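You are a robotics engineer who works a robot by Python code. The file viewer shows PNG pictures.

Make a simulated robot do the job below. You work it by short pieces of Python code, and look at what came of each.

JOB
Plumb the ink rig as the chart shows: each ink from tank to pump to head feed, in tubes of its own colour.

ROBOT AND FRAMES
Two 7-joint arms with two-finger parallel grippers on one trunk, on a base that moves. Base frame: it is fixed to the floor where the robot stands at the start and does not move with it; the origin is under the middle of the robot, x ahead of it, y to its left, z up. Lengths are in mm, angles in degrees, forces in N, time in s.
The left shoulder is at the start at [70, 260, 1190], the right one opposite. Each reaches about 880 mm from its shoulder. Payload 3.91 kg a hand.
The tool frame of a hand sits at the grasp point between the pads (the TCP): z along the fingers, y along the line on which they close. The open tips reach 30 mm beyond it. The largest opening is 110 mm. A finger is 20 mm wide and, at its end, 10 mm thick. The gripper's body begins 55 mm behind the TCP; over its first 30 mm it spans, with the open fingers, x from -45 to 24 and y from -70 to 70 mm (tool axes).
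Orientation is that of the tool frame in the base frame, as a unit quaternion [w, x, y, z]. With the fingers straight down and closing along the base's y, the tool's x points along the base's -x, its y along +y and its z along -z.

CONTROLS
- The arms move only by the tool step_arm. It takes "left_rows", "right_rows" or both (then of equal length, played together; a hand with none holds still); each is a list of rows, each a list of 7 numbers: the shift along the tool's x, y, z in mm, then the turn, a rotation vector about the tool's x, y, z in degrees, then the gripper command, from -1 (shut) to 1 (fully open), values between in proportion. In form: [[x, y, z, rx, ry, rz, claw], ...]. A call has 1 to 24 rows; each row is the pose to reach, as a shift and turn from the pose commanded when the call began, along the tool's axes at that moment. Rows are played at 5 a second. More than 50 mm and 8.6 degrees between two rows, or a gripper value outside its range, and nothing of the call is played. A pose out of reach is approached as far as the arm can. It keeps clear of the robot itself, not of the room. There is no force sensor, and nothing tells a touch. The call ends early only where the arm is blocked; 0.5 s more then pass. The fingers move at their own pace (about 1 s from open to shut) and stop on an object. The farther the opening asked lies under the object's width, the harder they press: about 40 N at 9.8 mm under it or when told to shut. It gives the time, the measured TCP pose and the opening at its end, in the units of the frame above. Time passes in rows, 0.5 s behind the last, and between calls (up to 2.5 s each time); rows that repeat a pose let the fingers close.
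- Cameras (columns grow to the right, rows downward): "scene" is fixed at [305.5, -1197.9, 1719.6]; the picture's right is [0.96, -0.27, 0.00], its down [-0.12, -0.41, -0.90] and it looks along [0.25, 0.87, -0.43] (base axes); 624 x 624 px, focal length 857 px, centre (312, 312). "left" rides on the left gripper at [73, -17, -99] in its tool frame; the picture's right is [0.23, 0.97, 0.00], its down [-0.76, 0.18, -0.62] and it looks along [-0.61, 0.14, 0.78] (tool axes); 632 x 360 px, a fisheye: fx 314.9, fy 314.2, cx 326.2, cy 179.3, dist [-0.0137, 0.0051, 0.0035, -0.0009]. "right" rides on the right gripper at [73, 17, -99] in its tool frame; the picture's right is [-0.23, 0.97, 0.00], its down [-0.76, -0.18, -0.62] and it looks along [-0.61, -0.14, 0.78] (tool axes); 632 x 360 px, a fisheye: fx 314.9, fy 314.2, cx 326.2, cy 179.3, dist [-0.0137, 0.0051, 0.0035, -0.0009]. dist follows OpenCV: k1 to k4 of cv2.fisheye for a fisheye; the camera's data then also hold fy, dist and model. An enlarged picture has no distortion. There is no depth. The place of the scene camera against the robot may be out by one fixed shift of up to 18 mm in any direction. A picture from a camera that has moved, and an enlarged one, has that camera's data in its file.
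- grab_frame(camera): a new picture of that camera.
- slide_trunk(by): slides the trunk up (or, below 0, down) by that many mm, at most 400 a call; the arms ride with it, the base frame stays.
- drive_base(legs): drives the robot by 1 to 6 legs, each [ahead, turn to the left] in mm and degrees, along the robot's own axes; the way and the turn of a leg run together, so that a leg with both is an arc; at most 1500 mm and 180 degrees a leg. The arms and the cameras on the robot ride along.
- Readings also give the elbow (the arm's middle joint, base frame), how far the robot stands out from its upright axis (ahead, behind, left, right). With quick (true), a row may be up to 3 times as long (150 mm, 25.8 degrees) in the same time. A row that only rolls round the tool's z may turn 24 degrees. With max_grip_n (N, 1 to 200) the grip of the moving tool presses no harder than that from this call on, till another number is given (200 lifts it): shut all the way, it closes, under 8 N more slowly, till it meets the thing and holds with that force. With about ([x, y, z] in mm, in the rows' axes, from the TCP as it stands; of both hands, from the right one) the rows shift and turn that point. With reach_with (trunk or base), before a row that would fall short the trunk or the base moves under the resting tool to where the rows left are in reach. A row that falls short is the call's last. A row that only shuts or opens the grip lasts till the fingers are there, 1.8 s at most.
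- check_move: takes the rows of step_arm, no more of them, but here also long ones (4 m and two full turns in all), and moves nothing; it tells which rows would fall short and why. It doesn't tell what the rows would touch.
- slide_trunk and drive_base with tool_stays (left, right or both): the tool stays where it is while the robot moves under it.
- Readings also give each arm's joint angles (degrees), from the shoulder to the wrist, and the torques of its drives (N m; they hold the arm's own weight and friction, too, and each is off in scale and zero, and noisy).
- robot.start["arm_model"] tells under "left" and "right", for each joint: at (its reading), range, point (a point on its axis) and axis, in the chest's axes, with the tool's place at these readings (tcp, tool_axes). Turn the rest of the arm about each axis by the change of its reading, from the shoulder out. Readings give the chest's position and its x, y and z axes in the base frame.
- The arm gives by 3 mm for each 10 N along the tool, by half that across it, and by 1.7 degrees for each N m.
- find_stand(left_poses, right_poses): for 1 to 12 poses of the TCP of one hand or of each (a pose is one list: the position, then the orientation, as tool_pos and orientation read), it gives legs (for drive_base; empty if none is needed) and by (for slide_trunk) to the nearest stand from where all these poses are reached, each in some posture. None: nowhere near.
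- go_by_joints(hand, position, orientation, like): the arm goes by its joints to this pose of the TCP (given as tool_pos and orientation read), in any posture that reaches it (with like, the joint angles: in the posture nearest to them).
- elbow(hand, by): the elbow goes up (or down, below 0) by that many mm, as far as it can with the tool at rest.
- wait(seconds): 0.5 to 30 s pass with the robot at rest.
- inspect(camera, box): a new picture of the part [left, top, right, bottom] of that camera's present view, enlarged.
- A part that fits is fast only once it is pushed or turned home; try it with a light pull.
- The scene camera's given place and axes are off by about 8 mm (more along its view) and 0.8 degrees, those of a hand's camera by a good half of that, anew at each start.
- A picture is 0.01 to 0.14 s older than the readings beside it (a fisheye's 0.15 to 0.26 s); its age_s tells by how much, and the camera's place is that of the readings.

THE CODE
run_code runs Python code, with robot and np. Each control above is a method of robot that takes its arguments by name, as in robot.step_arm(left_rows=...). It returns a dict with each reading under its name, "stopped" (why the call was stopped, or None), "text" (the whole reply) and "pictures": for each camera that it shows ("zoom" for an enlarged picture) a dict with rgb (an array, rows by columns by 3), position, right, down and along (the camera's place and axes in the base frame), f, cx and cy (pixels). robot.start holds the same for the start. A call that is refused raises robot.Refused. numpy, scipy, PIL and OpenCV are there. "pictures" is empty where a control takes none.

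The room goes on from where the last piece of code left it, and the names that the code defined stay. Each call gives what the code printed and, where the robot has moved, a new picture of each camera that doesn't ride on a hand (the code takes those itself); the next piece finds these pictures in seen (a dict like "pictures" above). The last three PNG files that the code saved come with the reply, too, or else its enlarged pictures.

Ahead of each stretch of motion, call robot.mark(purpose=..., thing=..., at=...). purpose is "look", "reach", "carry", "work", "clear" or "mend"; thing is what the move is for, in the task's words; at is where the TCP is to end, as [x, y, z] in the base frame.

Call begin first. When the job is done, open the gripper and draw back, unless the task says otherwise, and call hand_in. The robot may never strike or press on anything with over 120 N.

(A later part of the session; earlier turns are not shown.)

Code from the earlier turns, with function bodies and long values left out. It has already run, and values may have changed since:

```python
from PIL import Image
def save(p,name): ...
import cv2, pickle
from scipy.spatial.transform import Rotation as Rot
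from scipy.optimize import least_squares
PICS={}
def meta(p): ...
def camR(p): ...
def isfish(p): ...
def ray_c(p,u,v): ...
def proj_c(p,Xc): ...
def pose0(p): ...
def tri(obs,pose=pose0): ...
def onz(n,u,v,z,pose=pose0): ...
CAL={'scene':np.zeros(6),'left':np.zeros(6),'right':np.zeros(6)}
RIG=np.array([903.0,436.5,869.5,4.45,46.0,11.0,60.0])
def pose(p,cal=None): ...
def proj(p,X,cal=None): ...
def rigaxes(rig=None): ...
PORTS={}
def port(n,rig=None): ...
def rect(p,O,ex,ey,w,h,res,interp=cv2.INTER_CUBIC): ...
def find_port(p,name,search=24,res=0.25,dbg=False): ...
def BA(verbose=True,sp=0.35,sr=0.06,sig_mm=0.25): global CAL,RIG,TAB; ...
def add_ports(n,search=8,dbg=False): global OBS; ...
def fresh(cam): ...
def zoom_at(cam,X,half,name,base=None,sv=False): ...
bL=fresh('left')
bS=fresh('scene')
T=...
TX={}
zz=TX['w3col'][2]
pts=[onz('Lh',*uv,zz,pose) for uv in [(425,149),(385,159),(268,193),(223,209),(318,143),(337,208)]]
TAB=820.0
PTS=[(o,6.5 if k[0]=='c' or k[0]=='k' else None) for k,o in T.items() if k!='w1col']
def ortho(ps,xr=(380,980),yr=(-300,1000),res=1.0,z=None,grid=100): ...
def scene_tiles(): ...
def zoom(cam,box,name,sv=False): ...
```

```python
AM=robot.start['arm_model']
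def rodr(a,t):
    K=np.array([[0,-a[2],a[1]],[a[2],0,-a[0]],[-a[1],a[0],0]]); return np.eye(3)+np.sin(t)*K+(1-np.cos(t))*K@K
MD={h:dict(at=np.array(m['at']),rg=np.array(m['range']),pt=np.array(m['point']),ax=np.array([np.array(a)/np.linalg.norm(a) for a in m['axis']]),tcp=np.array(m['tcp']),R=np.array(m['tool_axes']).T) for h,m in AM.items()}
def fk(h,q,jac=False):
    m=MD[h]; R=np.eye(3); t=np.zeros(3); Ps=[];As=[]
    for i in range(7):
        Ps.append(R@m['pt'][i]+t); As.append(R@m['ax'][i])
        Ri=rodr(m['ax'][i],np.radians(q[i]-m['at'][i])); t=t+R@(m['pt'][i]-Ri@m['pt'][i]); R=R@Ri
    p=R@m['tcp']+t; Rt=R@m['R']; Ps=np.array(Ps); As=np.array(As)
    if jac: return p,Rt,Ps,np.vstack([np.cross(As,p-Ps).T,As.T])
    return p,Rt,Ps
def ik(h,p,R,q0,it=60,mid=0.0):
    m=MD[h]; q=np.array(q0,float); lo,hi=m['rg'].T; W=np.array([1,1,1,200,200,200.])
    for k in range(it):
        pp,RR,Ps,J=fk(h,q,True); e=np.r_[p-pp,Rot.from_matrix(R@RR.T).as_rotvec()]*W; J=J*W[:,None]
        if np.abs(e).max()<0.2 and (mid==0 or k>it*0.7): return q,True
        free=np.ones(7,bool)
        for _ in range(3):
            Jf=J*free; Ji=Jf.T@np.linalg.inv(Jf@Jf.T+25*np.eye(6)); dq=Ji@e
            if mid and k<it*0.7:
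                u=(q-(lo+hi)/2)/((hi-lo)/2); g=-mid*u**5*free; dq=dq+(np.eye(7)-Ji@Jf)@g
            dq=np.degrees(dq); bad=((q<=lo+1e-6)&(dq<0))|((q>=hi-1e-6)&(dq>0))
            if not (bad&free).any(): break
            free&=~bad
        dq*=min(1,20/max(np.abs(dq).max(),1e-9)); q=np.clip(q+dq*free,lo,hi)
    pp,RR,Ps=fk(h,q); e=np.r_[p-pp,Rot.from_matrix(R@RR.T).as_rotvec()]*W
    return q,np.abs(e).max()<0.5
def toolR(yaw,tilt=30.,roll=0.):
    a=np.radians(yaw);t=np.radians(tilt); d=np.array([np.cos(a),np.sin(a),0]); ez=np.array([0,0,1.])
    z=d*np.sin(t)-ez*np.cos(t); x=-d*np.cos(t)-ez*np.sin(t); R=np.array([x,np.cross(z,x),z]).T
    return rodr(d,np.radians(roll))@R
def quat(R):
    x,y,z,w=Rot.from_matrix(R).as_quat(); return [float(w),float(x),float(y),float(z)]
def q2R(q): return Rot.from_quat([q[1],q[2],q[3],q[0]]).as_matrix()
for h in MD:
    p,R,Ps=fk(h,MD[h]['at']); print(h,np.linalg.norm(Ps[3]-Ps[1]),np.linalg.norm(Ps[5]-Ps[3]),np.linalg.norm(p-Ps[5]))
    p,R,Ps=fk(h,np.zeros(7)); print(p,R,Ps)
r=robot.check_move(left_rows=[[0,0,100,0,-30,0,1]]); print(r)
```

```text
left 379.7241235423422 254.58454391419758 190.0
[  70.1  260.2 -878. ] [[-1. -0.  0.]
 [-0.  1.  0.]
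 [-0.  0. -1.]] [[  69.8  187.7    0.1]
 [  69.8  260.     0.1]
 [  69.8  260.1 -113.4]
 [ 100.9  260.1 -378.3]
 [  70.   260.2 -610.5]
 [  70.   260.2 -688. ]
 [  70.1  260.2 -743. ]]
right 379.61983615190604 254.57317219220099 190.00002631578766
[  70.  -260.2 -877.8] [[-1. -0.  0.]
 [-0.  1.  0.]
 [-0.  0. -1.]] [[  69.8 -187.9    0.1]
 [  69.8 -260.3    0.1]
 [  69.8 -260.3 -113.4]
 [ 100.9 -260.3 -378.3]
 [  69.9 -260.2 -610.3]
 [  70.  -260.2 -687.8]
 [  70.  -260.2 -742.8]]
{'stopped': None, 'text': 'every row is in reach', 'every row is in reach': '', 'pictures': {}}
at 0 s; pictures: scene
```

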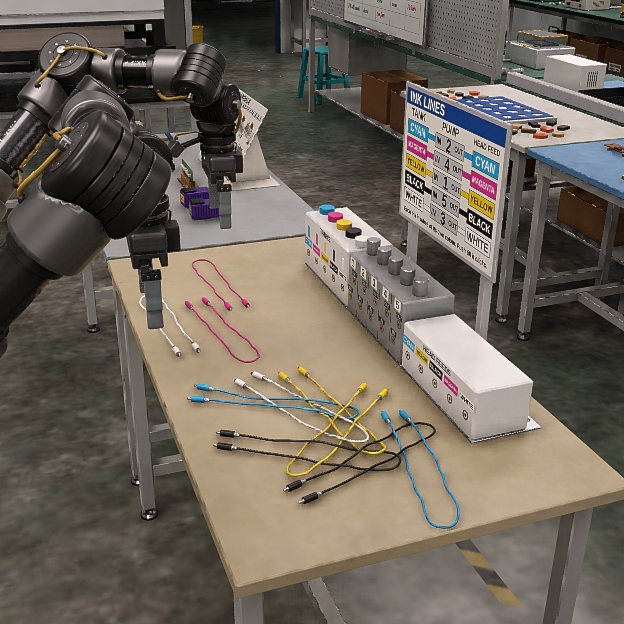

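```python
import time
ZG=28.3; DG=14.0; TILT=30.
PL={'M2a':(655,668,-88),'M2b':(612,662,-88),'M1a':(565,707,97),'M1b':(521,698,97),'W1a':(507,473,-86),'W1b':(464,465,-86),'YAa':(706,312,103),'YAb':(662,301,103),
'WBa':(611,317,115),'WBb':(571,297,115),'CAa':(495,302,148),'CAb':(478,259,160),'KAa':(512,127,155),'KAb':(500,88,155),'KBa':(596,-53,200),'KBb':(611,-92,200),'YBa':(838,188,42),'YBb':(805,222,42),'CBa':(850,103,90),'CBb':(814,108,90)}
def pick_pose(x,y,yaw,dz=0):
    R=toolR(yaw,TILT); return np.array([x,y,TAB+6.5+dz])-R[:,2]*ZG,R
def ins_pose(n,back=0):
    R=toolR(RIG[3],TILT); nx,ny,nz=rigaxes(); return port(n)-nx*(DG+back)-R[:,2]*ZG,R
rng=np.random.default_rng(0)
def sols(h,p,R,stand,n=14):
    x,y,hd,z=stand; B=rodr(np.array([0,0,1.]),np.radians(hd)); c=np.array([x,y,z]); pl=B.T@(p-c); Rl=B.T@R; out=[]
    if np.linalg.norm(pl-Rl[:,2]*190-MD[h]['pt'][1])>692: return out
    for i in range(n):
        q0=np.array([rng.uniform(20,140),rng.uniform(0,70),rng.uniform(-140,20),rng.uniform(20,110),0,0,rng.uniform(-150,150)])
        q,ok=ik(h,pl,Rl,q0,40)
        if ok:
            Ps=fk(h,q)[2]; e=B@Ps[3]+c
            if e[2]>TAB+150: out.append((q,e))
    return out
def summ(s):
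    if not s: return '   --        '
    j=np.array([q[6] for q,e in s]); return '%2d %4d..%4d'%(len(s),j.min(),j.max())
t0=time.time()
stand=(150,300,4.8,1200)
for n in ['TC','TY','TW','I1','I3','I4','I5','O1','O3','O5','HC','HK','HW']:
    p,R=ins_pose(n); print(n,summ(sols('left',p,R,stand)),'|',summ(sols('right',p,R,stand)))
for n,v in PL.items():
    if n[-1]=='b': continue
    p,R=pick_pose(*v); print(n,v,summ(sols('left',p,R,stand)),'|',summ(sols('right',p,R,stand)))
print(time.time()-t0)
p,R=ins_pose('TC');p2,R2=ins_pose('HW'); p3,R3=ins_pose('I3');p4,R4=ins_pose('O3')
print(robot.find_stand(left_poses=[list(p)+quat(R),list(p3)+quat(R3)],right_poses=[list(p2)+quat(R2),list(p4)+quat(R4)]))
```

```text
TC 13 -111.. 117 |    --        
TY  9 -103.. 142 |    --        
TW  7  104.. 140 |    --        
I1 10  -78.. 149 |    --        
I3 10  -45.. 140 |  9   37..  83
I4 13    8.. 149 | 14   -2.. 127
I5 10    5.. 152 | 11  -29.. 128
O1 10  -83.. 143 |    --        
O3 13  -45.. 153 | 10   16.. 110
O5 10   15.. 111 | 14  -45.. 157
HC    --         | 14  -52.. 142
HK    --         |  6  -89.. 138
HW    --         |  8 -108.. 143
M2a (655, 668, -88) 12   20..  45 |    --        
M1a (565, 707, 97)  5  -92.. -90 |    --        
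W1a (507, 473, -86) 10   70..  73 |    --        
YAa (706, 312, 103)    --         | 14   38..  74
WBa (611, 317, 115)    --         | 11   45..  73
CAa (495, 302, 148)  8  -34.. -26 | 14   33..  51
KAa (512, 127, 155)    --         | 11   11..  38
KBa (596, -53, 200)    --         | 12  -57..   5
YBa (838, 188, 42)    --         | 10   65.. 111
CBa (850, 103, 90)    --         | 11 -113..  36
14.176243782043457
{'stopped': None, 'text': 'legs: [[0.0, 45.0], [424.3, 0.0], [0.0, -45.0]]\nby: 0.0', 'legs': [[0.0, 45.0], [424.3, 0.0], [0.0, -45.0]], 'by': 0.0, 'pictures': {}}
at 0 s; pictures: scene
```

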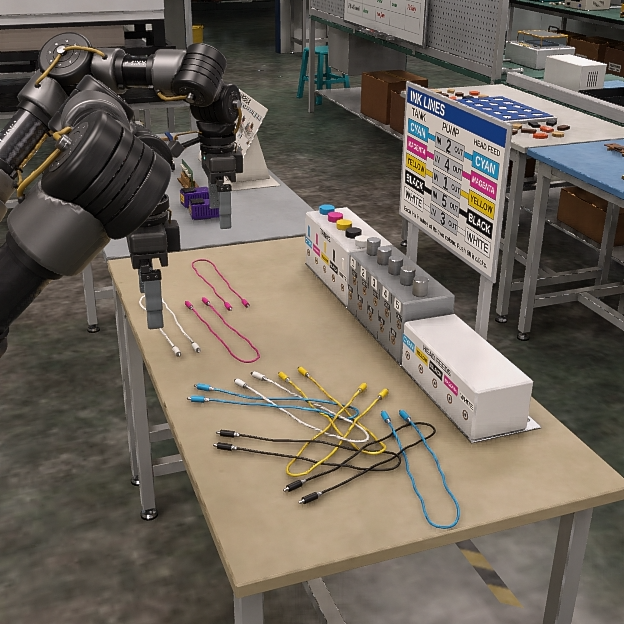

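```python
def rodrB(a,t):
    K=np.array([[0,-a[2],a[1]],[a[2],0,-a[0]],[-a[1],a[0],0]]); return np.eye(3)+np.sin(t)[:,None,None]*K+(1-np.cos(t))[:,None,None]*(K@K)
def fkB(h,q):
    m=MD[h]; N=len(q); R=np.tile(np.eye(3),(N,1,1)); t=np.zeros((N,3)); Ps=np.zeros((N,7,3)); As=np.zeros((N,7,3))
    for i in range(7):
        Ps[:,i]=R@m['pt'][i]+t; As[:,i]=R@m['ax'][i]
        R=R@rodrB(m['ax'][i],np.radians(q[:,i]-m['at'][i])); t=Ps[:,i]-R@m['pt'][i]
    p=R@m['tcp']+t
    return p,R@m['R'],Ps,np.concatenate([np.cross(As,p[:,None]-Ps),As*200],2).transpose(0,2,1)
def ikB(h,p,R,q,it=45,margin=0):
    lo,hi=MD[h]['rg'].T; lo=lo+margin; hi=hi-margin; q=np.clip(q,lo,hi)
    for k in range(it+1):
        pp,RR,Ps,J=fkB(h,q); e=np.concatenate([p-pp,200*Rot.from_matrix(R@RR.transpose(0,2,1)).as_rotvec()],1)
        if k==it: break
        free=np.ones_like(q,bool)
        for _ in range(2):
            Jf=J*free[:,None]; dq=np.degrees((Jf.transpose(0,2,1)@np.linalg.solve(Jf@Jf.transpose(0,2,1)+25*np.eye(6),e[...,None]))[...,0])
            free&=~(((q<=lo+1e-6)&(dq<0))|((q>=hi-1e-6)&(dq>0)))
        dq*=np.minimum(1,20/np.maximum(np.abs(dq).max(1),1e-9))[:,None]; q=np.clip(q+dq*free,lo,hi)
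    return q,np.abs(e).max(1)<0.5,Ps
def solsB(h,poses,stand,n=24,margin=3):
    x,y,hd,z=stand; B=rodr(np.array([0,0,1.]),np.radians(hd)); c=np.array([x,y,z])
    p=np.repeat(np.array([B.T@(a-c) for a,b in poses]),n,0); R=np.repeat(np.array([B.T@b for a,b in poses]),n,0); N=len(p)
    q0=np.stack([rng.uniform(20,150,N),rng.uniform(0,70,N),rng.uniform(-140,20,N),rng.uniform(20,110,N),np.zeros(N),np.zeros(N),rng.uniform(-150,150,N)],1)
    q,ok,Ps=ikB(h,p,R,q0,margin=margin); E=Ps[:,3]@B.T+c; ok&=E[:,2]>TAB+170
    return [[(q[j],E[j]) for j in range(i*n,i*n+n) if ok[j]] for i in range(len(poses))]
names=['TC','TM','TY','TK','TW','I1','I3','I5','O1','HC','HW']; pn=['M2a','M1a','M1b','W1a','W1b','YAa','WBb','CAa','CAb','KAb','KBb','YBa','CBa']
poses=[ins_pose(n) for n in names]+[pick_pose(*PL[n]) for n in pn]
t0=time.time()
stands=[(180,500,30,1190),(180,520,40,1190),(180,520,40,1260),(150,540,40,1230),(200,560,20,1230)]
res=[solsB('right',poses,s) for s in stands]
for i,n in enumerate(names+pn): print('%4s'%n,' | '.join(summ(r[i]) for r in res))
stands=[(180,500,-10,1190),(180,520,-20,1190),(180,520,-20,1260),(150,540,-25,1230),(200,560,0,1230)]
res=[solsB('left',poses,s) for s in stands]
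for i,n in enumerate(names+pn): print('%4s'%n,' | '.join(summ(r[i]) for r in res))
print(time.time()-t0)
```

```text
TC 14   26.. 116 | 18 -168.. 166 | 24 -168.. 161 | 22 -168.. 164 | 18   44.. 120
  TM 21 -168.. 164 |  7 -168..-158 | 21 -168.. 162 | 12 -168.. 168 | 23 -168.. 162
  TY 16 -168.. 168 |  6 -168..-158 |  8 -168..  -5 |  6 -168..-164 | 15 -168.. 168
  TK  8 -168..-163 |  8 -167..-159 |  8 -167..  -1 |  5 -168..-166 | 11 -167.. 168
  TW  7 -168..-164 | 10 -168..-162 |  9 -168..-165 |    --         |  8 -168.. 168
  I1  5 -168..-167 |  3 -167..-167 |    --         |  7  167.. 168 |  5  163.. 168
  I3  9  166.. 168 | 12 -152.. 169 | 11 -135.. 168 | 13 -141.. 165 | 12  149.. 166
  I5 13 -157.. 159 | 12  141.. 145 | 16 -162.. 141 | 12 -164.. 135 | 16 -150.. 148
  O1  5 -169..-169 |  2 -168..-168 |  2    1..   2 |    --         |    --        
  HC 16 -167.. 140 | 15  124.. 143 | 12  104.. 130 | 14  105.. 155 | 18 -160.. 143
  HW 20   73.. 143 | 12   72.. 160 | 24 -163.. 138 | 17 -156.. 129 | 18 -120.. 114
 M2a 10  -80.. -74 | 11  -65.. -58 | 10  -69.. -61 | 13  -71.. -64 |    --        
 M1a 17  104.. 116 | 13  114.. 114 | 12   91.. 104 | 15   95.. 101 | 16   90.. 108
 M1b 17  116.. 123 | 19  122.. 129 | 19  102.. 108 | 18  105.. 106 | 17  101.. 111
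 W1a 11  -26.. -26 |    --         | 12  -20.. -20 |  9  -23.. -22 | 13  -30.. -29
 W1b 12  -16.. -16 |    --         | 14  -10..  -9 |    --         |  8  -19.. -19
 YAa 19   43..  47 | 20   32..  44 | 20   21..  40 | 22   20..  64 | 20   26..  65
 WBb 22   30..  37 | 17   22..  26 | 17   15..  22 | 23   15..  30 | 22   24..  26
 CAa    --         |    --         | 21   -2..   1 | 22   -1..   0 | 17    6..   9
 CAb    --         |    --         | 22  -13.. -12 | 20  -14.. -13 | 21   -7..  -4
 KAb 19  -32.. -17 | 15  -45.. -32 | 17  -48..  -6 | 16  -51.. -11 | 21  -41..  -2
 KBb 15  -97.. -38 | 14 -109.. -37 | 19 -108.. -13 | 18 -110..  -9 | 11 -109..-107
 YBa 18   69.. 125 | 15   63.. 102 | 17   47..  95 | 21   50.. 108 | 20   53.. 129
 CBa 20   -2..  81 | 22   -6.. 104 | 22    0..  60 | 17  -82..  87 | 21  -10.. 116
  TC 17 -150.. 158 | 15 -163.. 152 | 11 -147.. 137 | 14  126.. 146 | 11  127.. 160
  TM 12  139.. 154 | 16 -153.. 160 | 10 -134.. 155 | 14 -140.. 156 | 12  135.. 164
  TY 14  149.. 168 | 12  160.. 166 | 10  144.. 165 |  9 -127.. 166 |  5  142.. 153
  TK 11  157.. 168 |  7  169.. 169 |  8  154.. 168 |  8  159.. 168 |  6  144.. 166
  TW  7  161.. 168 |    --         |  8  160.. 168 | 13  164.. 168 | 10  109.. 167
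  I1  9  163.. 168 |  5 -168..-167 |  5  163.. 167 |  9  166.. 168 | 13  -22.. 166
  I3 16 -168.. 164 |  7 -168..-162 | 21 -168.. 161 | 13 -168.. 165 |    --        
  I5 18   50.. 105 | 16    0.. 146 | 20   12.. 152 | 20    1.. 163 |    --        
  O1  5  168.. 168 |  8 -168..-165 |  7 -167..   2 |  7 -168..  -2 | 16  -20.. 164
  HC    --         | 18   72..  72 |    --         |    --         |    --        
  HW    --         |    --         |    --         |    --         |    --        
 M2a 20   61..  70 | 17   66..  76 | 18   53..  79 | 19   57..  81 | 17   58..  77
 M1a  5  -52.. -51 |  8  -42.. -41 |  6  -46.. -45 |  6  -47.. -46 |  9  -59.. -54
 M1b 11  -40.. -40 | 13  -30.. -29 |  9  -35.. -35 | 12  -35.. -35 | 10  -49.. -46
 W1a 14  109.. 117 |    --         | 19   99.. 102 | 16  106.. 113 | 21  100.. 116
 W1b    --         |    --         | 20  106.. 118 | 14  116.. 130 | 18  111.. 122
 YAa    --         |    --         |    --         |    --         |    --        
 WBb    --         |    --         |    --         |    --         |    --        
 CAa    --         |    --         |    --         |    --         |    --        
 CAb    --         |    --         |    --         |    --         |    --        
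 KAb    --         |    --         |    --         |    --         |    --        
 KBb    --         |    --         |    --         |    --         |    --        
 YBa    --         |    --         |    --         |    --         |    --        
 CBa    --         |    --         |    --         |    --         |    --        
9.407190561294556
at 0 s; pictures: none, as the robot has not moved
```

```python
def best(h,s):
    if not s: return None
    lo,hi=MD[h]['rg'].T
    s=[(q,e) for q,e in s if abs(q[2])<85]
    if not s: return None
    return max(s,key=lambda t:np.minimum(t[0]-lo,hi-t[0])[[0,1,2,4,5,6]].min())
def fm(h,s):
    b=best(h,s)
    return '%-38s'%('--' if b is None else ' '.join('%4d'%v for v in b[0])+' e%4d'%b[1][2])
stands=[(180,500,35,1350),(180,500,35,1420),(200,540,40,1390)]
res=[solsB('right',poses,s,n=30) for s in stands]
for i,n in enumerate(names+pn): print('%4s'%n,' | '.join(fm('right',r[i]) for r in res))
```

```text
TC --                                     | --                                     |   52    5  -59   43  -36  -62  115 e1169
  TM   54    2  -54   42  -36  -65  107 e1143 |   52   -5  -53   21  -12  -52   86 e1204 |   46   15  -56   59  -44  -67  121 e1147
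  TY   50   12  -53   57  -48  -67  118 e1126 |   51    8  -67   43  -35  -54  116 e1195 |   34   21  -41   73  -36  -74  105 e1106
  TK   34   15  -33   74  -28  -79   85 e1060 |   39   17  -49   61  -26  -65   96 e1146 |   27   26  -34   82  -39  -75  104 e1094
  TW   29   21  -26   81  -41  -78   93 e1053 |   37   26  -52   69  -35  -62  108 e1154 |   15   27  -20   90  -27  -76   83 e1068
  I1   18   12  -17   89   28  -80   17 e1006 |   29   30  -42   76  -32  -64   98 e1137 |   10   31  -15   94  -36  -73   88 e1073
  I3    8   20    9   96  -37  -78   60 e1005 |   12   36  -21   85  -31  -60   84 e1124 |    7   56  -30   98  -41  -55  115 e1172
  I5   38   69  -69   97  -37  -40  127 e1233 |   27   62  -63   86  -26  -38  115 e1250 |  -14   65  -15   97  -29  -40  107 e1225
  O1   17   15   -5   98  -12  -89   47 e1010 |   16   20  -14   88  -15  -77   59 e1087 |    9   11   -5  100   61  -82  -20 e1029
  HC   21   75  -55   95  -30  -33  118 e1248 |   15   67  -53   84  -22  -31  108 e1264 |   -1   81  -51   93  -10  -27  117 e1308
  HW   20   86  -80   67   -4    4  114 e1300 |   16   74  -77   52   -1    8  112 e1299 |  -16   81  -59   54   12   11  122 e1303
 M2a --                                     |   33   -9  -41   41   24 -102  134 e1123 | --                                    
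 M1a   42   29  -79  103  -44  -38   69 e1099 |   35   26  -78   90  -33  -34   53 e1136 |   31   37  -79  107  -30  -41   59 e1123
 M1b   40   28  -82  108  -43  -44   71 e1088 |   33   26  -83   96  -29  -39   55 e1129 |   29   36  -83  111  -25  -47   58 e1112
 W1a --                                     | --                                     | --                                    
 W1b --                                     | --                                     | --                                    
 YAa   25   79  -75   98  -25    9   31 e1264 |   22   70  -77   86  -21   12   26 e1280 |   10   81  -80   93   -5   14   30 e1308
 WBb    2   82  -67  114  -17   -1   19 e1275 |    8   73  -78  102  -14    1   15 e1288 |   -1   82  -84  107    3    4   14 e1309
 CAa   19   77  -81  120  -36   -7    0 e1244 |   16   69  -82  106  -32   -5   -6 e1263 |    2   78  -81  113  -18   -4  -10 e1284
 CAb   18   78  -83  119  -40   -7  -12 e1253 |   15   70  -84  106  -36   -5  -18 e1271 |    0   79  -82  112  -22   -4  -22 e1290
 KAb    0   90  -84  100  -21   16  -29 e1322 |   -8   79  -71   87  -25   17  -33 e1321 |  -47   82  -47   88  -10   21  -33 e1323
 KBb    6   81  -72   59  -56   18  -96 e1267 |   12   67  -81   36  -55   23 -104 e1249 |   -9   73  -75   43  -40   32  -95 e1255
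 YBa   -2   83  -54   87   -3    0   80 e1279 |   -1   71  -51   74   -6    3   72 e1276 |    3   82  -83   78   20    5   88 e1309
 CBa   33   71  -84   37  -34   54   17 e1225 | --                                     |   10   61  -80   10    0   73   39 e1185
at 0 s; pictures: none, as the robot has not moved
```

```python
pn2=['M2a','M2b','W1a','W1b']
for st in [(210,535,40,1390),(210,535,40,1425),(200,535,45,1400),(190,520,45,1400)]:
    res=solsB('right',[pick_pose(*PL[n]) for n in pn2]+[ins_pose(n) for n in ['TC','HW']]+[pick_pose(*PL['CBb']),pick_pose(*PL['KBb'])],st,n=80)
    print(st)
    for n,s in zip(pn2+['TC','HW','CBb','KBb'],res):
        if not s: print(n,'none'); continue
        s=sorted(s,key=lambda t:t[1][2]); print('  ',n,len(s),np.round(s[0][0]).astype(int),int(s[0][1][2]),np.round(s[-1][0]).astype(int),int(s[-1][1][2]))
```

```text
(210, 535, 40, 1390)
   M2a 41 [  67   -2 -123   56  -81    4  -78] 1229 [  75   -8 -144   63  -64   20  -66] 1266
   M2b 40 [  67   -3 -122   65  -81    2  -69] 1227 [  75   -9 -144   72  -62   17  -58] 1272
   W1a 36 [  59   10 -128  110  -80  -19  -34] 1181 [  68    1 -144  112  -63  -14  -30] 1222
   W1b 41 [  56    5 -130  112  -81  -21  -26] 1162 [  64   -4 -144  114  -64  -16  -22] 1203
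   TC 57 [ 39  -3 -38  48  22 -70  48] 1112 [  67   -2 -105   34  -54  -30  160] 1236
   HW 64 [ 11  33 102  55 -32 -71 -36] 1093 [  7  83 -93  57  21   7 131] 1313
   CBb 62 [  12   35  100   46   -7 -104 -138] 1101 [ -5  75 -74  46  12  53  47] 1262
   KBb 64 [-16  33  68  49  39 -94  87] 1094 [  11   77 -116   54  -16   34  -73] 1275
(210, 535, 40, 1425)
   M2a 45 [  20    0  -31   66   -6 -112  161] 1079 [  68   -9 -144   52  -66   19  -73] 1262
   M2b 34 [  61   -5 -120   53  -81   -2  -76] 1230 [  69  -10 -144   62  -63   17  -63] 1270
   W1a 40 [  54   11 -125  101  -81  -23  -41] 1188 [  63    2 -144  104  -62  -15  -36] 1231
   W1b 34 [  51    6 -128  104  -81  -24  -33] 1173 [  60   -2 -144  106  -64  -17  -29] 1213
   TC 54 [ 40  -5 -38  38  17 -62  54] 1154 [  62   -7 -103   17  -46  -26  150] 1243
   HW 63 [ 10  34 102  47 -26 -64 -42] 1131 [ -2  76 -81  49  18  10 128] 1306
   CBb 65 [  13   41   97   27   23  -91 -165] 1166 [ -2  67 -69  33  -1  58  35] 1249
   KBb 54 [-10  35  72  36  37 -82  86] 1135 [   9   69 -121   44   -7   39  -65] 1266
(200, 535, 45, 1400)
   M2a 36 [  66    5 -119   60  -81    0  -77] 1230 [  74   -1 -144   67  -62   18  -64] 1274
   M2b 35 [  65    4 -119   68  -81   -1  -68] 1227 [  75   -3 -144   75  -60   15  -56] 1277
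   W1a 34 [  57   15 -128  110  -78  -22  -34] 1183 [  66    6 -144  112  -62  -17  -30] 1220
   W1b 42 [  54   10 -129  112  -80  -23  -26] 1163 [  62    1 -144  114  -63  -19  -22] 1200
   TC 78 [ 36   0 -32  52  28 -69  41] 1107 [  76   -1 -144   46  -46   -7 -166] 1283
   HW 59 [ 11  37 113  51 -14 -71 -58] 1116 [-27  78 -59  50  23  11 132] 1301
   CBb 47 [   8   42  102   32   24  -97 -165] 1141 [-21  69 -50  36   0  59  35] 1247
   KBb 70 [-15  37  80  35  43 -83  78] 1122 [-11  73 -98  46 -10  39 -70] 1260
(190, 520, 45, 1400)
   M2a 41 [  66    3 -120   53  -81    2  -81] 1230 [  73   -3 -144   61  -63   20  -68] 1268
   M2b 44 [  65    2 -120   62  -81    1  -72] 1228 [  74   -4 -144   70  -61   18  -59] 1274
   W1a 34 [  57   16 -124  108  -81  -21  -37] 1182 [  67    6 -144  110  -61  -14  -32] 1230
   W1b 22 [  55   11 -126  110  -81  -22  -29] 1167 [  64    1 -144  112  -62  -16  -25] 1211
   TC 52 [ 39   0 -32  45  22 -67  47] 1123 [  66    3 -102   31  -51  -30  157] 1238
   HW 67 [  9  35 108  51 -24 -69 -44] 1110 [-29  79 -53  52  18  11 128] 1304
   CBb 58 [   7   39  108   38  -13  -99 -133] 1124 [-17  71 -58  38   7  57  43] 1251
   KBb 64 [ 167  144 -103   37   48  -85   76] 1117 [  -7   74 -100   48  -13   38  -71] 1267
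at 0 s; pictures: none, as the robot has not moved
```

```python
ST=robot.start; NZ=[0]; LOG=[]
def upd(r):
    global ST
    ST=r; LOG.append({k:v for k,v in r.items() if k not in('pictures','text')})
    if r.get('stopped'): print('STOPPED:',r['stopped'])
    return r
def show(r=None):
    r=r or ST
    for k in ['time_s','right_tool_pos','right_orientation','right_width','right_joint angles','right_elbow','robot x, y, heading','chest position','stands out']:
        if k in r: print(' ',k,r[k])
def look_ports(cam='right',names=None,half=45,search=8,maxn=4):
    base=fresh(cam); H,W=base['rgb'].shape[:2]; o,R=pose(base); todo=[]
    for k in (names or PORTS):
        v=(port(k)-o)@R; uv=proj(base,port(k))
        if v[2]>0.35*np.linalg.norm(v) and 0<uv[0]<W and 0<uv[1]<(250 if cam!='scene' else H): todo.append((k,uv))
    got=[]
    while todo and len(got)<maxn:
        U=np.array([u for k,u in todo]); cand=[(U[i]+U[j])/2 for i in range(len(U)) for j in range(i,len(U))]
        c=max(cand,key=lambda c:(np.abs(U-c).max(1)<half-8).sum()); 
        u=int(np.clip(c[0],half,W-half)); v=int(np.clip(c[1],half,H-half))
        NZ[0]+=1; n='p%d'%NZ[0]; zoom(cam,[u-half,v-half,u+half,v+half],n); g=add_ports(n,search); got.append((n,g))
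        todo=[(k,uv) for k,uv in todo if np.abs(uv-c).max()>=half-8 and k not in g]
    return base,got
robot.mark(purpose='reach',thing='magenta tube',at=[542,722,1420])
upd(robot.slide_trunk(by=200)); show()
b,g=look_ports(); print(g); save(b,'a.png')
upd(robot.drive_base(legs=[[0,68.6],[430,0]])); show()
b,g=look_ports(); print(g); save(b,'b.png')
```

```text
time_s 3.1
  right_tool_pos [378.5, -80.9, 1419.8]
  right_orientation [-0.001, 0.0, 1.0, 0.001]
  right_width 109.8
  right_joint angles [136.0, 14.7, -88.2, 112.4, -83.7, 46.2, -168.8]
  right_elbow [327.5, -326.1, 1661.3]
  robot x, y, heading [-1.9, 1.8, -0.2]
  chest position [0.3, 0.1, 1388.2]
  stands out [605.0, 284.0, 507.0, 383.0]
[('p1', ['TW', 'I1', 'O1', 'I2', 'O2', 'I3']), ('p2', ['TC', 'TM', 'TY', 'TK', 'TW', 'I1', 'O1', 'I2', 'O2']), ('p3', ['HY', 'HK', 'HM']), ('p4', ['HK', 'HM', 'HW'])]
  time_s 8.9
  right_tool_pos [370.2, 724.3, 1421.2]
  right_orientation [0.001, -0.563, 0.826, 0.0]
  right_width 109.8
  right_joint angles [136.1, 14.7, -88.2, 112.3, -83.8, 46.3, -169.0]
  right_elbow [577.7, 592.6, 1659.5]
  robot x, y, heading [160.0, 402.4, 68.6]
  chest position [156.1, 401.8, 1389.1]
  stands out [602.0, 284.0, 507.0, 383.0]
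[('p5', ['I1', 'O1', 'I2', 'O2', 'I3', 'O3', 'I4', 'O4', 'I5', 'O5', 'HC', 'HY']), ('p6', ['TM', 'TY', 'TK', 'TW'])]
at 9 s; pictures: scene, a.png, b.png
```

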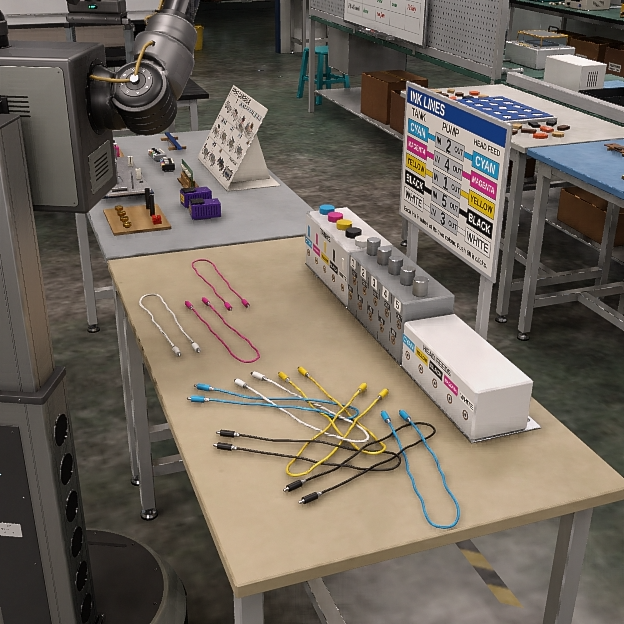

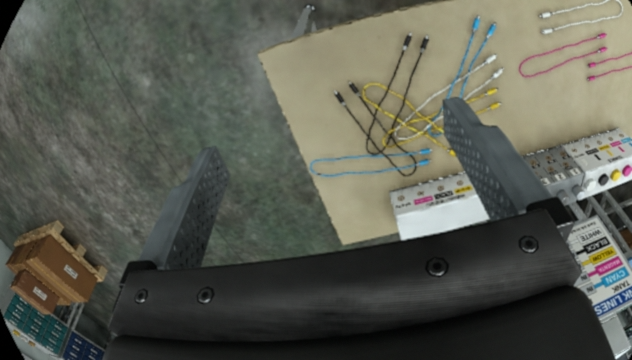

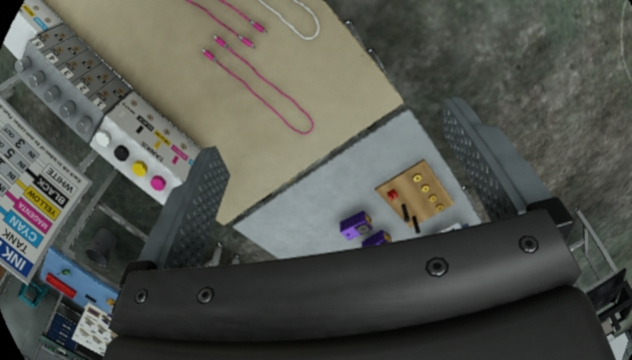

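```python
upd(robot.drive_base(legs=[[145,0],[0,-28.6]])); show()
b,g=look_ports(); print(g); save(b,'a.png')
raw,st,X=BA(); 
with np.printoptions(precision=2): print(st)
print(ST['text'])
```

```text
time_s 12.5
  right_tool_pos [556.9, 714.2, 1420.7]
  right_orientation [0.0, -0.332, 0.943, 0.0]
  right_width 109.8
  right_joint angles [136.1, 14.7, -88.3, 112.2, -83.8, 46.3, -169.1]
  right_elbow [672.4, 490.7, 1659.4]
  robot x, y, heading [210.4, 540.6, 38.9]
  chest position [210.9, 540.2, 1390.0]
  stands out [604.0, 284.0, 507.0, 383.0]
[('p7', ['O1', 'I2', 'O2', 'I3', 'O3', 'I4', 'O4', 'I5']), ('p8', ['O5', 'HC', 'HY', 'HK', 'HM']), ('p9', ['TM', 'TY', 'TK']), ('p10', ['TK', 'TW', 'I1', 'O1', 'I2'])]
scene [ 4.88 -2.66 11.19 -0.45 -0.53 -0.76] +- [4.23 3.91 2.94 0.09 0.13 0.2 ]
left [ 0.68 -0.29  0.79 -0.29  0.05  0.08] +- [1.6  2.01 2.11 0.18 0.12 0.11]
right [-2.6   0.33 -1.13 -0.2   0.67  0.07] +- [1.37 1.77 2.15 0.07 0.07 0.09]
rig [897.44 436.71 867.05   5.08  47.01  11.    59.99] +- [1.25 2.07 2.66 0.11 0.11 0.04 0.05] tab 822.0 2.87
rms 0.1445710912932744 max 0.7420785504040599 n 128 cost 11.859871879896751
[[-0.    0.01 -0.01  0.   -0.01 -0.  ]
 [ 0.05 -0.13  0.01 -0.03 -0.02 -0.04]
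 [-0.12  0.09 -0.05 -0.    0.04  0.07]
 [-0.03 -0.04 -0.12 -0.05  0.05  0.02]
 [ 0.1   0.06  0.17  0.08 -0.07 -0.03]]
time_s: 12.5
left_tool_pos: [416.4, 1163.0, 1391.2]
left_orientation: [0.0, -0.332, 0.943, 0.0]
left_width: 109.9
left_joint angles: [139.0, 28.7, -133.8, 80.2, -84.0, 43.2, 127.1]
left_joint torques: [18.58, -5.68, 4.29, -3.89, 0.03, -0.01, -0.08]
left_elbow: [189.5, 1062.9, 1635.0]
right_tool_pos: [556.9, 714.2, 1420.7]
right_orientation: [0.0, -0.332, 0.943, 0.0]
right_width: 109.8
right_joint angles: [136.1, 14.7, -88.3, 112.2, -83.8, 46.3, -169.1]
right_joint torques: [14.78, 2.94, 6.93, -4.38, -0.1, 0.07, -0.21]
right_elbow: [672.4, 490.7, 1659.4]
trunk travel left (down, up): [-899.0, 41.0]
robot x, y, heading: [210.4, 540.6, 38.9]
stands out: [604.0, 284.0, 507.0, 383.0]
chest position: [210.9, 540.2, 1390.0]
chest axes: [[0.7794, 0.6265, 0.0002], [-0.6265, 0.7794, -0.0002], [-0.0003, 0.0, 1.0]]
at 12 s; pictures: scene, a.png
```

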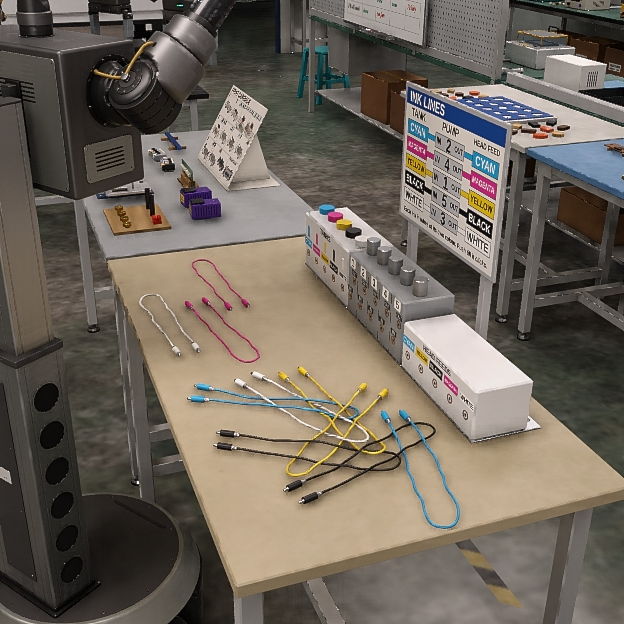

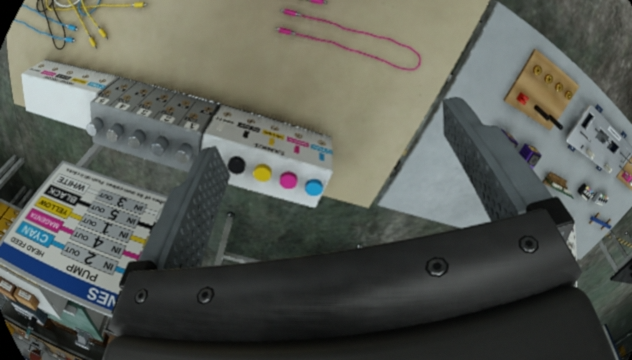

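```python
def tool_meas(r=None):
    r=r or ST; return np.array(r['right_tool_pos'],float),q2R(r['right_orientation'])
# nominal mount from many readings
tp,tR=tool_meas(); o,R=pose0(b)
with np.printoptions(precision=4): print(tR.T@(o-tp)); print((tR.T@R).T)
ms=[]
for lg,pn_ in [(robot.start,'R0'),(LOG[0],'p1'),(LOG[1],'p5'),(LOG[2],'p7')]:
    tp,tR=tool_meas(lg); o,R=pose0(PICS[pn_]); ms.append((tR.T@(o-tp),tR.T@R))
    with np.printoptions(precision=3): print(ms[-1][0],Rot.from_matrix(ms[-1][1]).as_rotvec(degrees=True))
MO=np.mean([m[0] for m in ms],0); MR=Rot.from_matrix([m[1] for m in ms]).mean().as_matrix()
def tool_of(p):
    o,R=pose0(p); tR=R@MR.T; return o-tR@MO,tR
def draw(im,p,X,col=(0,255,0),closed=False,s=1):
    uv=(proj(p,X)*s-0.5); cv2.polylines(im,[np.round(uv*16).astype(np.int32)],closed,col,1,cv2.LINE_AA,4)
ims=[]
for sg,nm in [(-1,'fa'),(1,'fb')]:
    tp,tR=tool_of(b); p=zoom_at('right',tp+tR@[0,sg*55,10],50,nm,b); im=np.array(p['rgb']).astype(np.uint8); im=(255*(im/255.)**0.6).astype(np.uint8)
    draw(im,p,tp+np.array([[10,sg*54.9,-30],[10,sg*54.9,30],[-10,sg*54.9,30],[-10,sg*54.9,-30]])@tR.T)
    draw(im,p,tp+np.array([[10,sg*54.9,30],[10,sg*64.9,30],[10,sg*64.9,10]])@tR.T)
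    Image.fromarray(im).save(nm+'.png')
```

```text
[ 73.8788  16.7862 -98.4   ]
[[-0.2281  0.9736  0.0008]
 [-0.7628 -0.1781 -0.6217]
 [-0.6051 -0.1424  0.7833]]
[ 72.7    17.899 -99.464] [-27.324 -34.657  98.805]
[ 73.498  18.798 -99.016] [-27.342 -34.653  98.726]
[ 72.839  16.983 -99.34 ] [-27.446 -34.449  98.691]
[ 73.879  16.786 -98.4  ] [-27.271 -34.48   98.808]
at 12 s; pictures: fa.png, fb.png
```

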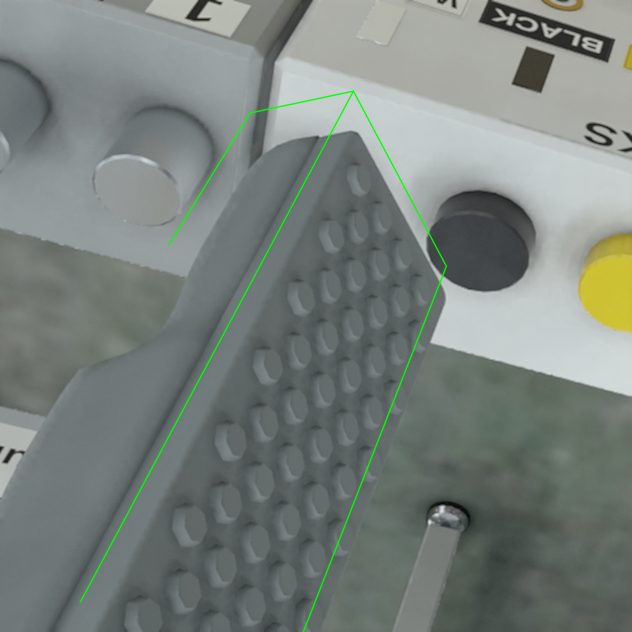

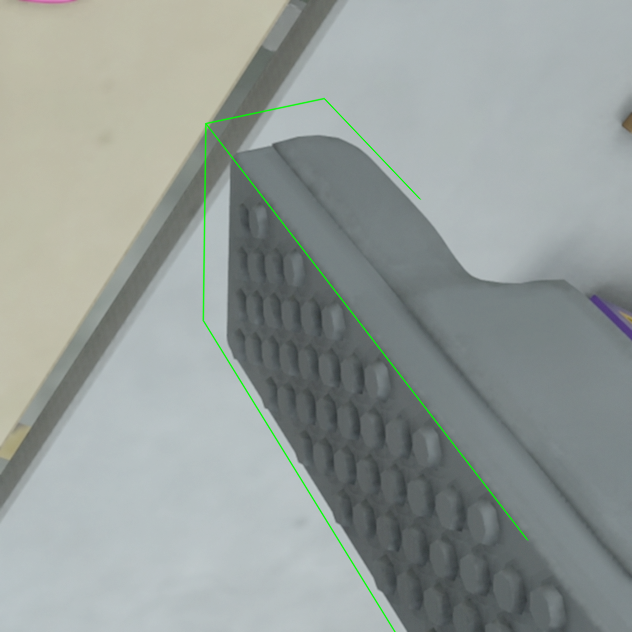

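```python
FP=[('fa',(355,129),(1,-1)),('fa',(447,297),(-1,-1)),('fb',(231,153),(1,1)),('fb',(226,342),(-1,1))]
FE=[('fa',(100,615),(1,-1)),('fa',(240,350),(1,-1)),('fa',(314,620),(-1,-1)),('fb',(545,575),(1,1)),('fb',(410,625),(-1,1))]
MO=np.array([73.,17.,-99.])
def fres(c,a,bb,cc):
    o=MO+MR@c[:3]; R=MR@Rot.from_rotvec(np.radians(c[3:])).as_matrix(); r=[]
    for n,uv,(sx,sy) in FP:
        d=R@ray_c(PICS[n],*uv); v=np.array([sx*a,sy*bb,cc])-o; r+=list((v-d*(v@d))/0.3)
    for n,uv,(sx,sy) in FE:
        d=R@ray_c(PICS[n],*uv); nn=np.cross(d,[0,0,1.]); nn/=np.linalg.norm(nn); r.append((np.array([sx*a,sy*bb,0])-o)@nn/0.4)
    return np.array(r)
for sc in [0.3,5]:
    f=lambda x:np.r_[fres(x[:6],*x[6:]),(x[:6]-CAL['right'])/[3,3,3,.07,.07,.09],(x[6:]-[10,55.3,30])/[0.7,0.5,sc]]
    s=least_squares(f,np.r_[CAL['right'],10,55,30])
    with np.printoptions(precision=2): print(s.x,s.cost,MO+MR@s.x[:3]); print(s.fun)
print(MO+MR@CAL['right'][:3])
```

```text
[-2.99 -2.8   0.22 -0.19  0.66  0.11  9.56 55.44 29.97] 3.6328439165928486 [ 75.68  14.56 -97.09]
[ 0.36 -0.04  0.17  0.98 -0.54  0.36 -0.47 -0.14 -0.2  -0.31  0.05 -0.23  0.35 -0.05  0.89  1.11 -1.06 -0.13 -1.04  0.45  0.14 -0.23  0.4  -0.63  0.29 -0.1 ]
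[-2.98 -1.34 -1.32 -0.19  0.66  0.11  9.54 55.32 27.54] 3.224202408332862 [ 75.5   14.53 -99.2 ]
[ 0.36 -0.07  0.15  0.97 -0.57  0.34 -0.48 -0.11 -0.21 -0.32  0.08 -0.24  0.34 -0.07  0.87  1.12 -1.04 -0.13 -0.56 -0.07  0.11 -0.23  0.4  -0.66  0.04 -0.49]
[  74.    14.6 -100.1]
at 12 s; pictures: none, as the robot has not moved
```

```python
from scipy.spatial import ConvexHull
from scipy.ndimage import map_coordinates, gaussian_filter
EXTRA=[lambda cal,rig,tab: fres(cal['right'],9.55,55.4,30.0)*0.5]
raw,st,X=BA()
PD=dict(r=6.5,h=13.0,tip=10.0,rt=3.0,col=10.0)
def dvec(yaw,pitch=0):
    a,b=np.radians([yaw,pitch]); return np.array([np.cos(a)*np.cos(b),np.sin(a)*np.cos(b),np.sin(b)])
def pframe(d):
    e1=np.cross([0,0,1.],d); e1/=np.linalg.norm(e1); return np.array([d,e1,np.cross(d,e1)]).T
ANG=np.linspace(0,2*np.pi,72,endpoint=False)
def rim(s,r): return np.stack([np.full(72,float(s)),r*np.cos(ANG),r*np.sin(ANG)],1)
def parts(pd=None):
    pd=pd or PD; h=pd['h']
    return [np.vstack([rim(-h,pd['r']),rim(h,pd['r'])]),np.vstack([rim(h,pd['rt']),rim(h+pd['tip']-2,pd['rt']),rim(h+pd['tip'],1.5)]),np.vstack([rim(-h,4.2),rim(-h-pd['col'],2.9)])]
def draw_plug(im,p,C,d,col=(0,255,0),s=1,off=(0,0)):
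    F=pframe(d)
    for L in parts():
        uv=(proj(p,C+L@F.T)-off)*s-0.5; hv=ConvexHull(uv).vertices
        cv2.polylines(im,[np.round(uv[hv]*16).astype(np.int32)],True,col,1,cv2.LINE_AA,4)
def sil(p,C,d,step=0.8):
    F=pframe(d); Ls=parts(); L=Ls[0]; uv=proj(p,C+L@F.T); hv=ConvexHull(uv).vertices; cen=uv.mean(0)
    S=[];N=[]
    for i,j in zip(hv,np.roll(hv,-1)):
        t=uv[j]-uv[i]; 
        if np.linalg.norm(t)<1e-6: continue
        n=np.array([t[1],-t[0]])/np.linalg.norm(t); n*=np.sign(n@(uv[i]-cen)); ln=np.linalg.norm(L[j]-L[i]); k=max(1,int(ln/step))
        for a in (np.arange(k)+0.5)/k:
            if k>3 and not 0.06<a<0.94: continue
            S.append(L[i]*(1-a)+L[j]*a); N.append(n)
    S=np.array(S);N=np.array(N); U=proj(p,C+S@F.T); ppm=np.sqrt(ConvexHull(uv).volume/330); keep=np.ones(len(S),bool)
    for L2 in Ls[1:]:
        eq=ConvexHull(proj(p,C+L2@F.T)).equations; keep&=(U@eq[:,:2].T+eq[:,2]).max(1)>0.6*ppm
    H,W=p['rgb'].shape[:2]; keep&=(U[:,0]>3)&(U[:,0]<W-3)&(U[:,1]>3)&(U[:,1]<H-3)
    return S[keep],N[keep],U[keep],ppm
def feat(p):
    if 'feat' not in p:
        f=np.asarray(p['rgb']).astype(np.float32)+8; l=np.log(f); m=l.mean(2,keepdims=True)
        p['feat']=gaussian_filter(np.concatenate([2.0*(l-m),m],2),(0.8,0.8,0))
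    return p['feat']
def edges(p,U,N,w):
    f=feat(p); t=np.linspace(-w,w,41); dt=max(0.7,w/12)
    def samp(t):
        Q=U[:,None]+t[None,:,None]*N[:,None]-0.5
        return np.stack([map_coordinates(f[...,c],[Q[...,1],Q[...,0]],order=1,mode='nearest') for c in range(4)],-1)
    g=np.linalg.norm(samp(t+dt)-samp(t-dt),axis=2); gw=g*np.exp(-0.3*(t/w)**2); i=gw.argmax(1); ii=np.clip(i,1,39); r=np.arange(len(U))
    a,b,c=g[r,ii-1],g[r,ii],g[r,ii+1]; off=np.clip(0.5*(a-c)/np.minimum(a-2*b+c,-1e-9),-1,1)
    return t[ii]+off*(t[1]-t[0]),(i>0)&(i<40)&(b>0.06)
def fit_plug(ps,C,yaw,pitch=0,free=(0,1,3),ws=(3,2,1.2,0.8,0.6),prior=None,mask=None):
    x=np.array([*C,yaw,pitch],float); free=list(free)
    for w in ws:
        dat=[]
        for p in ps:
            S,N,U,ppm=sil(p,x[:3],dvec(x[3],x[4]))
            if len(S)==0: continue
            t,ok=edges(p,U,N,max(w*ppm,1.5))
            if mask is not None: ok&=mask(p,S,U,x)
            dat.append((p,S[ok],N[ok],U[ok]+t[ok,None]*N[ok],ppm))
        def f(y):
            z=x.copy(); z[free]=y; F=pframe(dvec(z[3],z[4]))
            r=[((proj(p,z[:3]+S@F.T)-Tg)*N).sum(1)/ppm for p,S,N,Tg,ppm in dat]
            if prior is not None: r.append(prior(z))
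            return np.concatenate(r)
        s=least_squares(f,x[free],loss='cauchy',f_scale=max(0.15,w/5)); x[free]=s.x
    return x,float(np.median(np.abs(s.fun))),len(s.fun)
def crop_plug(p,x,size=300,half_mm=32,extra=None):
    C=x[:3];d=dvec(x[3],x[4]); uv=proj(p,C); o,R=pose(p); ppm=np.linalg.norm(proj(p,C+R[:,0])-uv); hw=half_mm*ppm; s=size/(2*hw); off=uv-hw
    M=np.array([[s,0,-(off[0]-0.5)*s-0.5],[0,s,-(off[1]-0.5)*s-0.5]]); im=cv2.warpAffine(np.asarray(p['rgb']).astype(np.uint8),M,(size,size),flags=cv2.INTER_CUBIC)
    draw_plug(im,p,C,d,s=s,off=off); return im
ims=[]
zs=zoom_at('scene',[600,680,828],52,'zs'); zr=zoom_at('right',[635,665,828],36,'zr')
for n in ['M2a','M2b']:
    x0,y0,a0=PL[n]
    for ps,fr in [([PICS['Ld']],(0,1,3)),([zs],(0,1,3)),([zr],(0,1,3))]:
        x,e,k=fit_plug(ps,[x0,y0,TAB+6.5],a0,free=fr,ws=(5,4,3,2,1.2,.8)); print(n,x,round(e,2),k); ims.append(crop_plug(ps[0],x))
Image.fromarray(np.vstack([np.hstack(ims[:3]),np.hstack(ims[3:])])).save('t.png')
```

```text
scene [ 3.35 -0.41 12.15 -0.47 -0.5  -0.69] +- [3.86 3.44 2.23 0.09 0.12 0.19]
left [ 0.23 -2.16  2.41 -0.22  0.02  0.13] +- [0.96 1.75 0.89 0.17 0.1  0.08]
right [-2.94 -2.84  0.49 -0.22  0.64  0.11] +- [0.27 0.37 0.66 0.07 0.05 0.06]
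rig [896.41 435.65 864.23   5.03  47.    11.    59.96] +- [0.94 0.63 0.99 0.07 0.11 0.04 0.04] tab 819.61 1.76
rms 0.1497438255128132 max 0.754293165769144 n 128 cost 14.425155975267357
M2a [651.2 665.9 826.1 -86.2   0. ] 0.5 96
M2a [651.6 665.8 826.1 -84.2   0. ] 0.24 75
M2a [650.6 664.2 826.1 -81.1   0. ] 0.07 60
M2b [608.1 659.7 826.1 -81.5   0. ] 0.7 96
M2b [607.5 655.5 826.1 -83.8   0. ] 0.27 76
M2b [607.1 657.5 826.1 -81.1   0. ] 0.05 57
at 12 s; pictures: t.png
```

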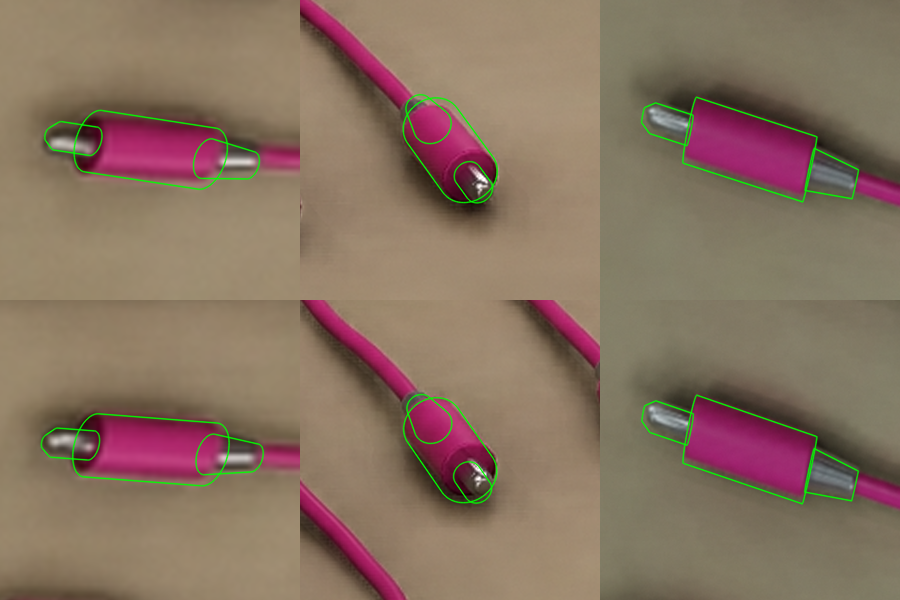

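```python
ims=[]
for nm,n in [('Lg','W1a'),('Lh','WBb'),('Lh','YAb'),('z13','CAb'),('z13','KAb'),('zr','M2a')]:
    x0,y0,a0=PL[n]; best_=None
    x,e,k=fit_plug([PICS[nm]],[x0,y0,TAB+6.5],a0,ws=(6,5,4,3,2,1.2,.8))
    for r_ in [5.5,5.75,6,6.25,6.5,6.75,7]:
        for h_ in [12,12.5,13,13.5]:
            PD.update(r=r_,h=h_); xx,e,k=fit_plug([PICS[nm]],x[:3],x[3],ws=(1.2,.8))
            S,N,U,ppm=sil(PICS[nm],xx[:3],dvec(xx[3])); t,ok=edges(PICS[nm],U,N,1.2*ppm); e=np.mean(np.minimum(np.abs(t)/ppm,0.6))
            if best_ is None or e<best_[0]: best_=(e,r_,h_,xx)
    print(nm,n,best_); PD.update(r=best_[1],h=best_[2]); ims.append(crop_plug(PICS[nm],best_[3]))
    PD.update(r=6.5,h=13)
Image.fromarray(np.vstack([np.hstack(ims[:3]),np.hstack(ims[3:])])).save('t.png')
```

```text
Lg W1a (np.float64(0.07520377226414214), 6.25, 12.5, array([503.2, 469.4, 826.1, -79.8,   0. ]))
Lh WBb (np.float64(0.10514539244825087), 6.25, 12.5, array([569.2, 292.2, 826.1, 117.7,   0. ]))
Lh YAb (np.float64(0.06734582489102404), 5.75, 12.5, array([659.4, 296.8, 826.1, 106.8,   0. ]))
z13 CAb (np.float64(0.08877987611848706), 6, 12.5, array([476.1, 256.1, 826.1, 158.1,   0. ]))
z13 KAb (np.float64(0.06675007112723376), 6, 12.5, array([499.3,  83.8, 826.1, 151.4,   0. ]))
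zr M2a (np.float64(0.1441295010343576), 5.75, 12.5, array([649.9, 663.9, 826.1, -81. ,   0. ]))
at 12 s; pictures: t.png
```

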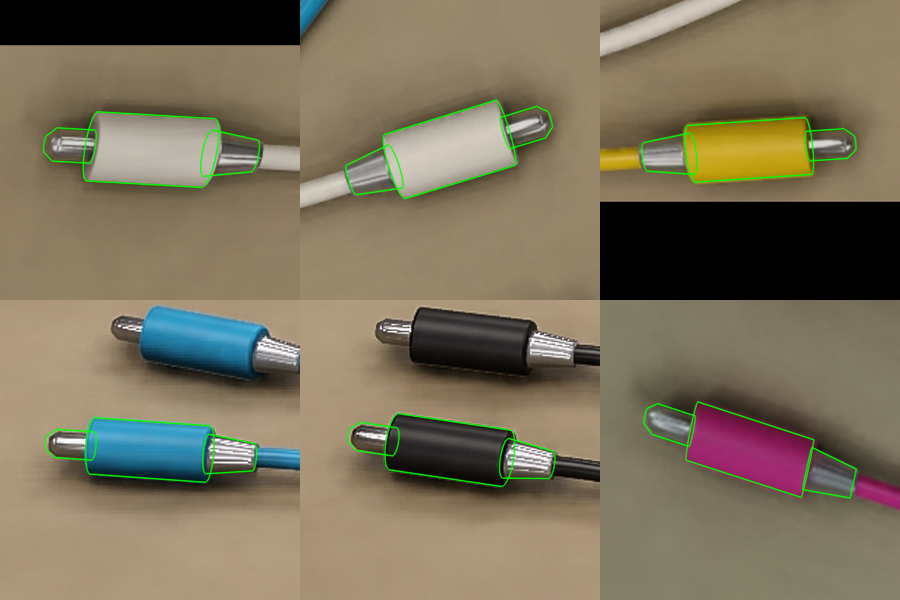

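```python
from scipy.interpolate import PchipInterpolator
PD.update(r=6.0,h=12.5,tip=10.0,rt=2.8,col=10.3)
PTS=[(o,6.0 if h is not None else None) for o,h in PTS]
ZG=28.5
def claw(w): return float(np.clip(w/55.-1,-1,1))
def gpose(G,yaw,tilt=None):
    R=toolR(yaw,TILT if tilt is None else tilt); return np.asarray(G,float)-R[:,2]*ZG,R
tp,tR=tool_meas()
CMD=dict(p=tp.copy(),R=tR.copy(),claw=1.0,key=np.r_[tp+tR[:,2]*ZG,38.8,0.0])
def spline(keys,vmax=42.,wmax=7.9,ease=2.0,minrows=1):
    # keys: rows of [Gx,Gy,Gz,yaw,tilt], the first is where the hand is
    K=np.array(keys,float); seg=np.maximum(np.linalg.norm(np.diff(K[:,:3],axis=0),axis=1)/vmax,np.linalg.norm(np.diff(K[:,3:],axis=0),axis=1)/wmax)+1e-6
    t=np.r_[0,np.cumsum(seg)]; f=PchipInterpolator(t,K); tt=np.linspace(0,t[-1],600); D=f(tt)
    P_=np.array([gpose(k[:3],k[3],k[4])[0] for k in D])
    c=np.maximum(np.linalg.norm(np.diff(P_,axis=0),axis=1)/vmax,np.linalg.norm(np.diff(D[:,3:],axis=0),axis=1)/wmax)+1e-9; c=np.r_[0,np.cumsum(c)]
    n=minrows
    while True:
        i=np.arange(n)+0.5; v=np.minimum(1,np.minimum(i,n-i)/ease) if ease else np.ones(n)
        if v.sum()>=c[-1]: break
        n+=1
    s=np.cumsum(v)/v.sum()*c[-1]; out=f(np.interp(s,c,tt)); out[-1]=K[-1]; return out
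def mkrows(keys,claws,p0,R0):
    rows=[]
    for k,c in zip(keys,claws):
        p,R=gpose(k[:3],k[3],k[4]); rows.append([*map(float,R0.T@(p-p0)),*map(float,Rot.from_matrix(R0.T@R).as_rotvec(degrees=True)),float(c)])
    return rows
def clawlist(n,c):
    if c is None: return [CMD['claw']]*n
    if np.isscalar(c): return [c]*n
    return list(c)
def check(keys):
    idx=np.unique(np.round(np.linspace(0,len(keys)-1,min(24,len(keys)))).astype(int))
    r=robot.check_move(right_rows=mkrows([keys[i] for i in idx],[CMD['claw']]*len(idx),CMD['p'],CMD['R'])); return r['text']
def play(keys,c=None,**kw):
    cl=clawlist(len(keys),c); keys=np.array(keys,float); n=len(keys)
    m=int(np.ceil(max(n/24,(np.abs(np.diff(np.r_[CMD['key'][3],keys[:,3]])).sum())/176))); 
    for part in np.array_split(np.arange(n),max(m,1)):
        r=upd(robot.step_arm(right_rows=mkrows(keys[part],[cl[i] for i in part],CMD['p'],CMD['R']),**kw))
        k=keys[part[-1]]; p,R=gpose(k[:3],k[3],k[4]); CMD.update(p=p,R=R,claw=cl[part[-1]],key=k.copy())
        tp,tR=tool_meas(); LOG[-1]['cmd']=(p.copy(),R.copy())
        if r.get('stopped') or np.linalg.norm(tp-p)>12: print(r['text']); raise RuntimeError('arm did not follow')
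    return r
def err():
    tp,tR=tool_meas(); return np.round(tp-CMD['p'],1),np.round(Rot.from_matrix(tR@CMD['R'].T).as_rotvec(degrees=True),2)
def stat(): print('t',ST['time_s'],'q',ST['right_joint angles'],'elbow',ST['right_elbow'],'w',ST['right_width'],'err',*[list(map(float,e)) for e in err()])
x,e,k=fit_plug([PICS['zr']],[650,664,TAB+6],-81,ws=(2,1.2,.8)); print(x,e)
PLUG=x
def Gof(x): return x[:3]-dvec(x[3],x[4])*1.5
G=Gof(x); R=toolR(x[3]); H=G-dvec(x[3])*20+[0,0,70]
keys=spline([CMD['key'],[*(H+[0,15,90]),x[3]+8,28],[*H,x[3],30]]); print(len(keys)); print(keys[::3]); print(check(keys))
print(check(np.vstack([keys,[*G,x[3],30]])))
```

```text
[650.1 663.9 825.6 -80.8   0. ] 0.1342301404691822
20
[[ 558.8  714.2 1389.5   37.     0.5]
 [ 579.5  714.  1353.9   16.8    5.5]
 [ 601.2  713.1 1301.1   -5.2   11.1]
 [ 621.3  711.2 1229.7  -27.2   16.6]
 [ 637.9  707.6 1133.   -49.2   22.1]
 [ 646.3  701.8 1014.4  -68.9   27. ]
 [ 646.6  686.9  905.5  -80.1   29.8]]
every row is in reach
every row is in reach
at 12 s; pictures: scene
```

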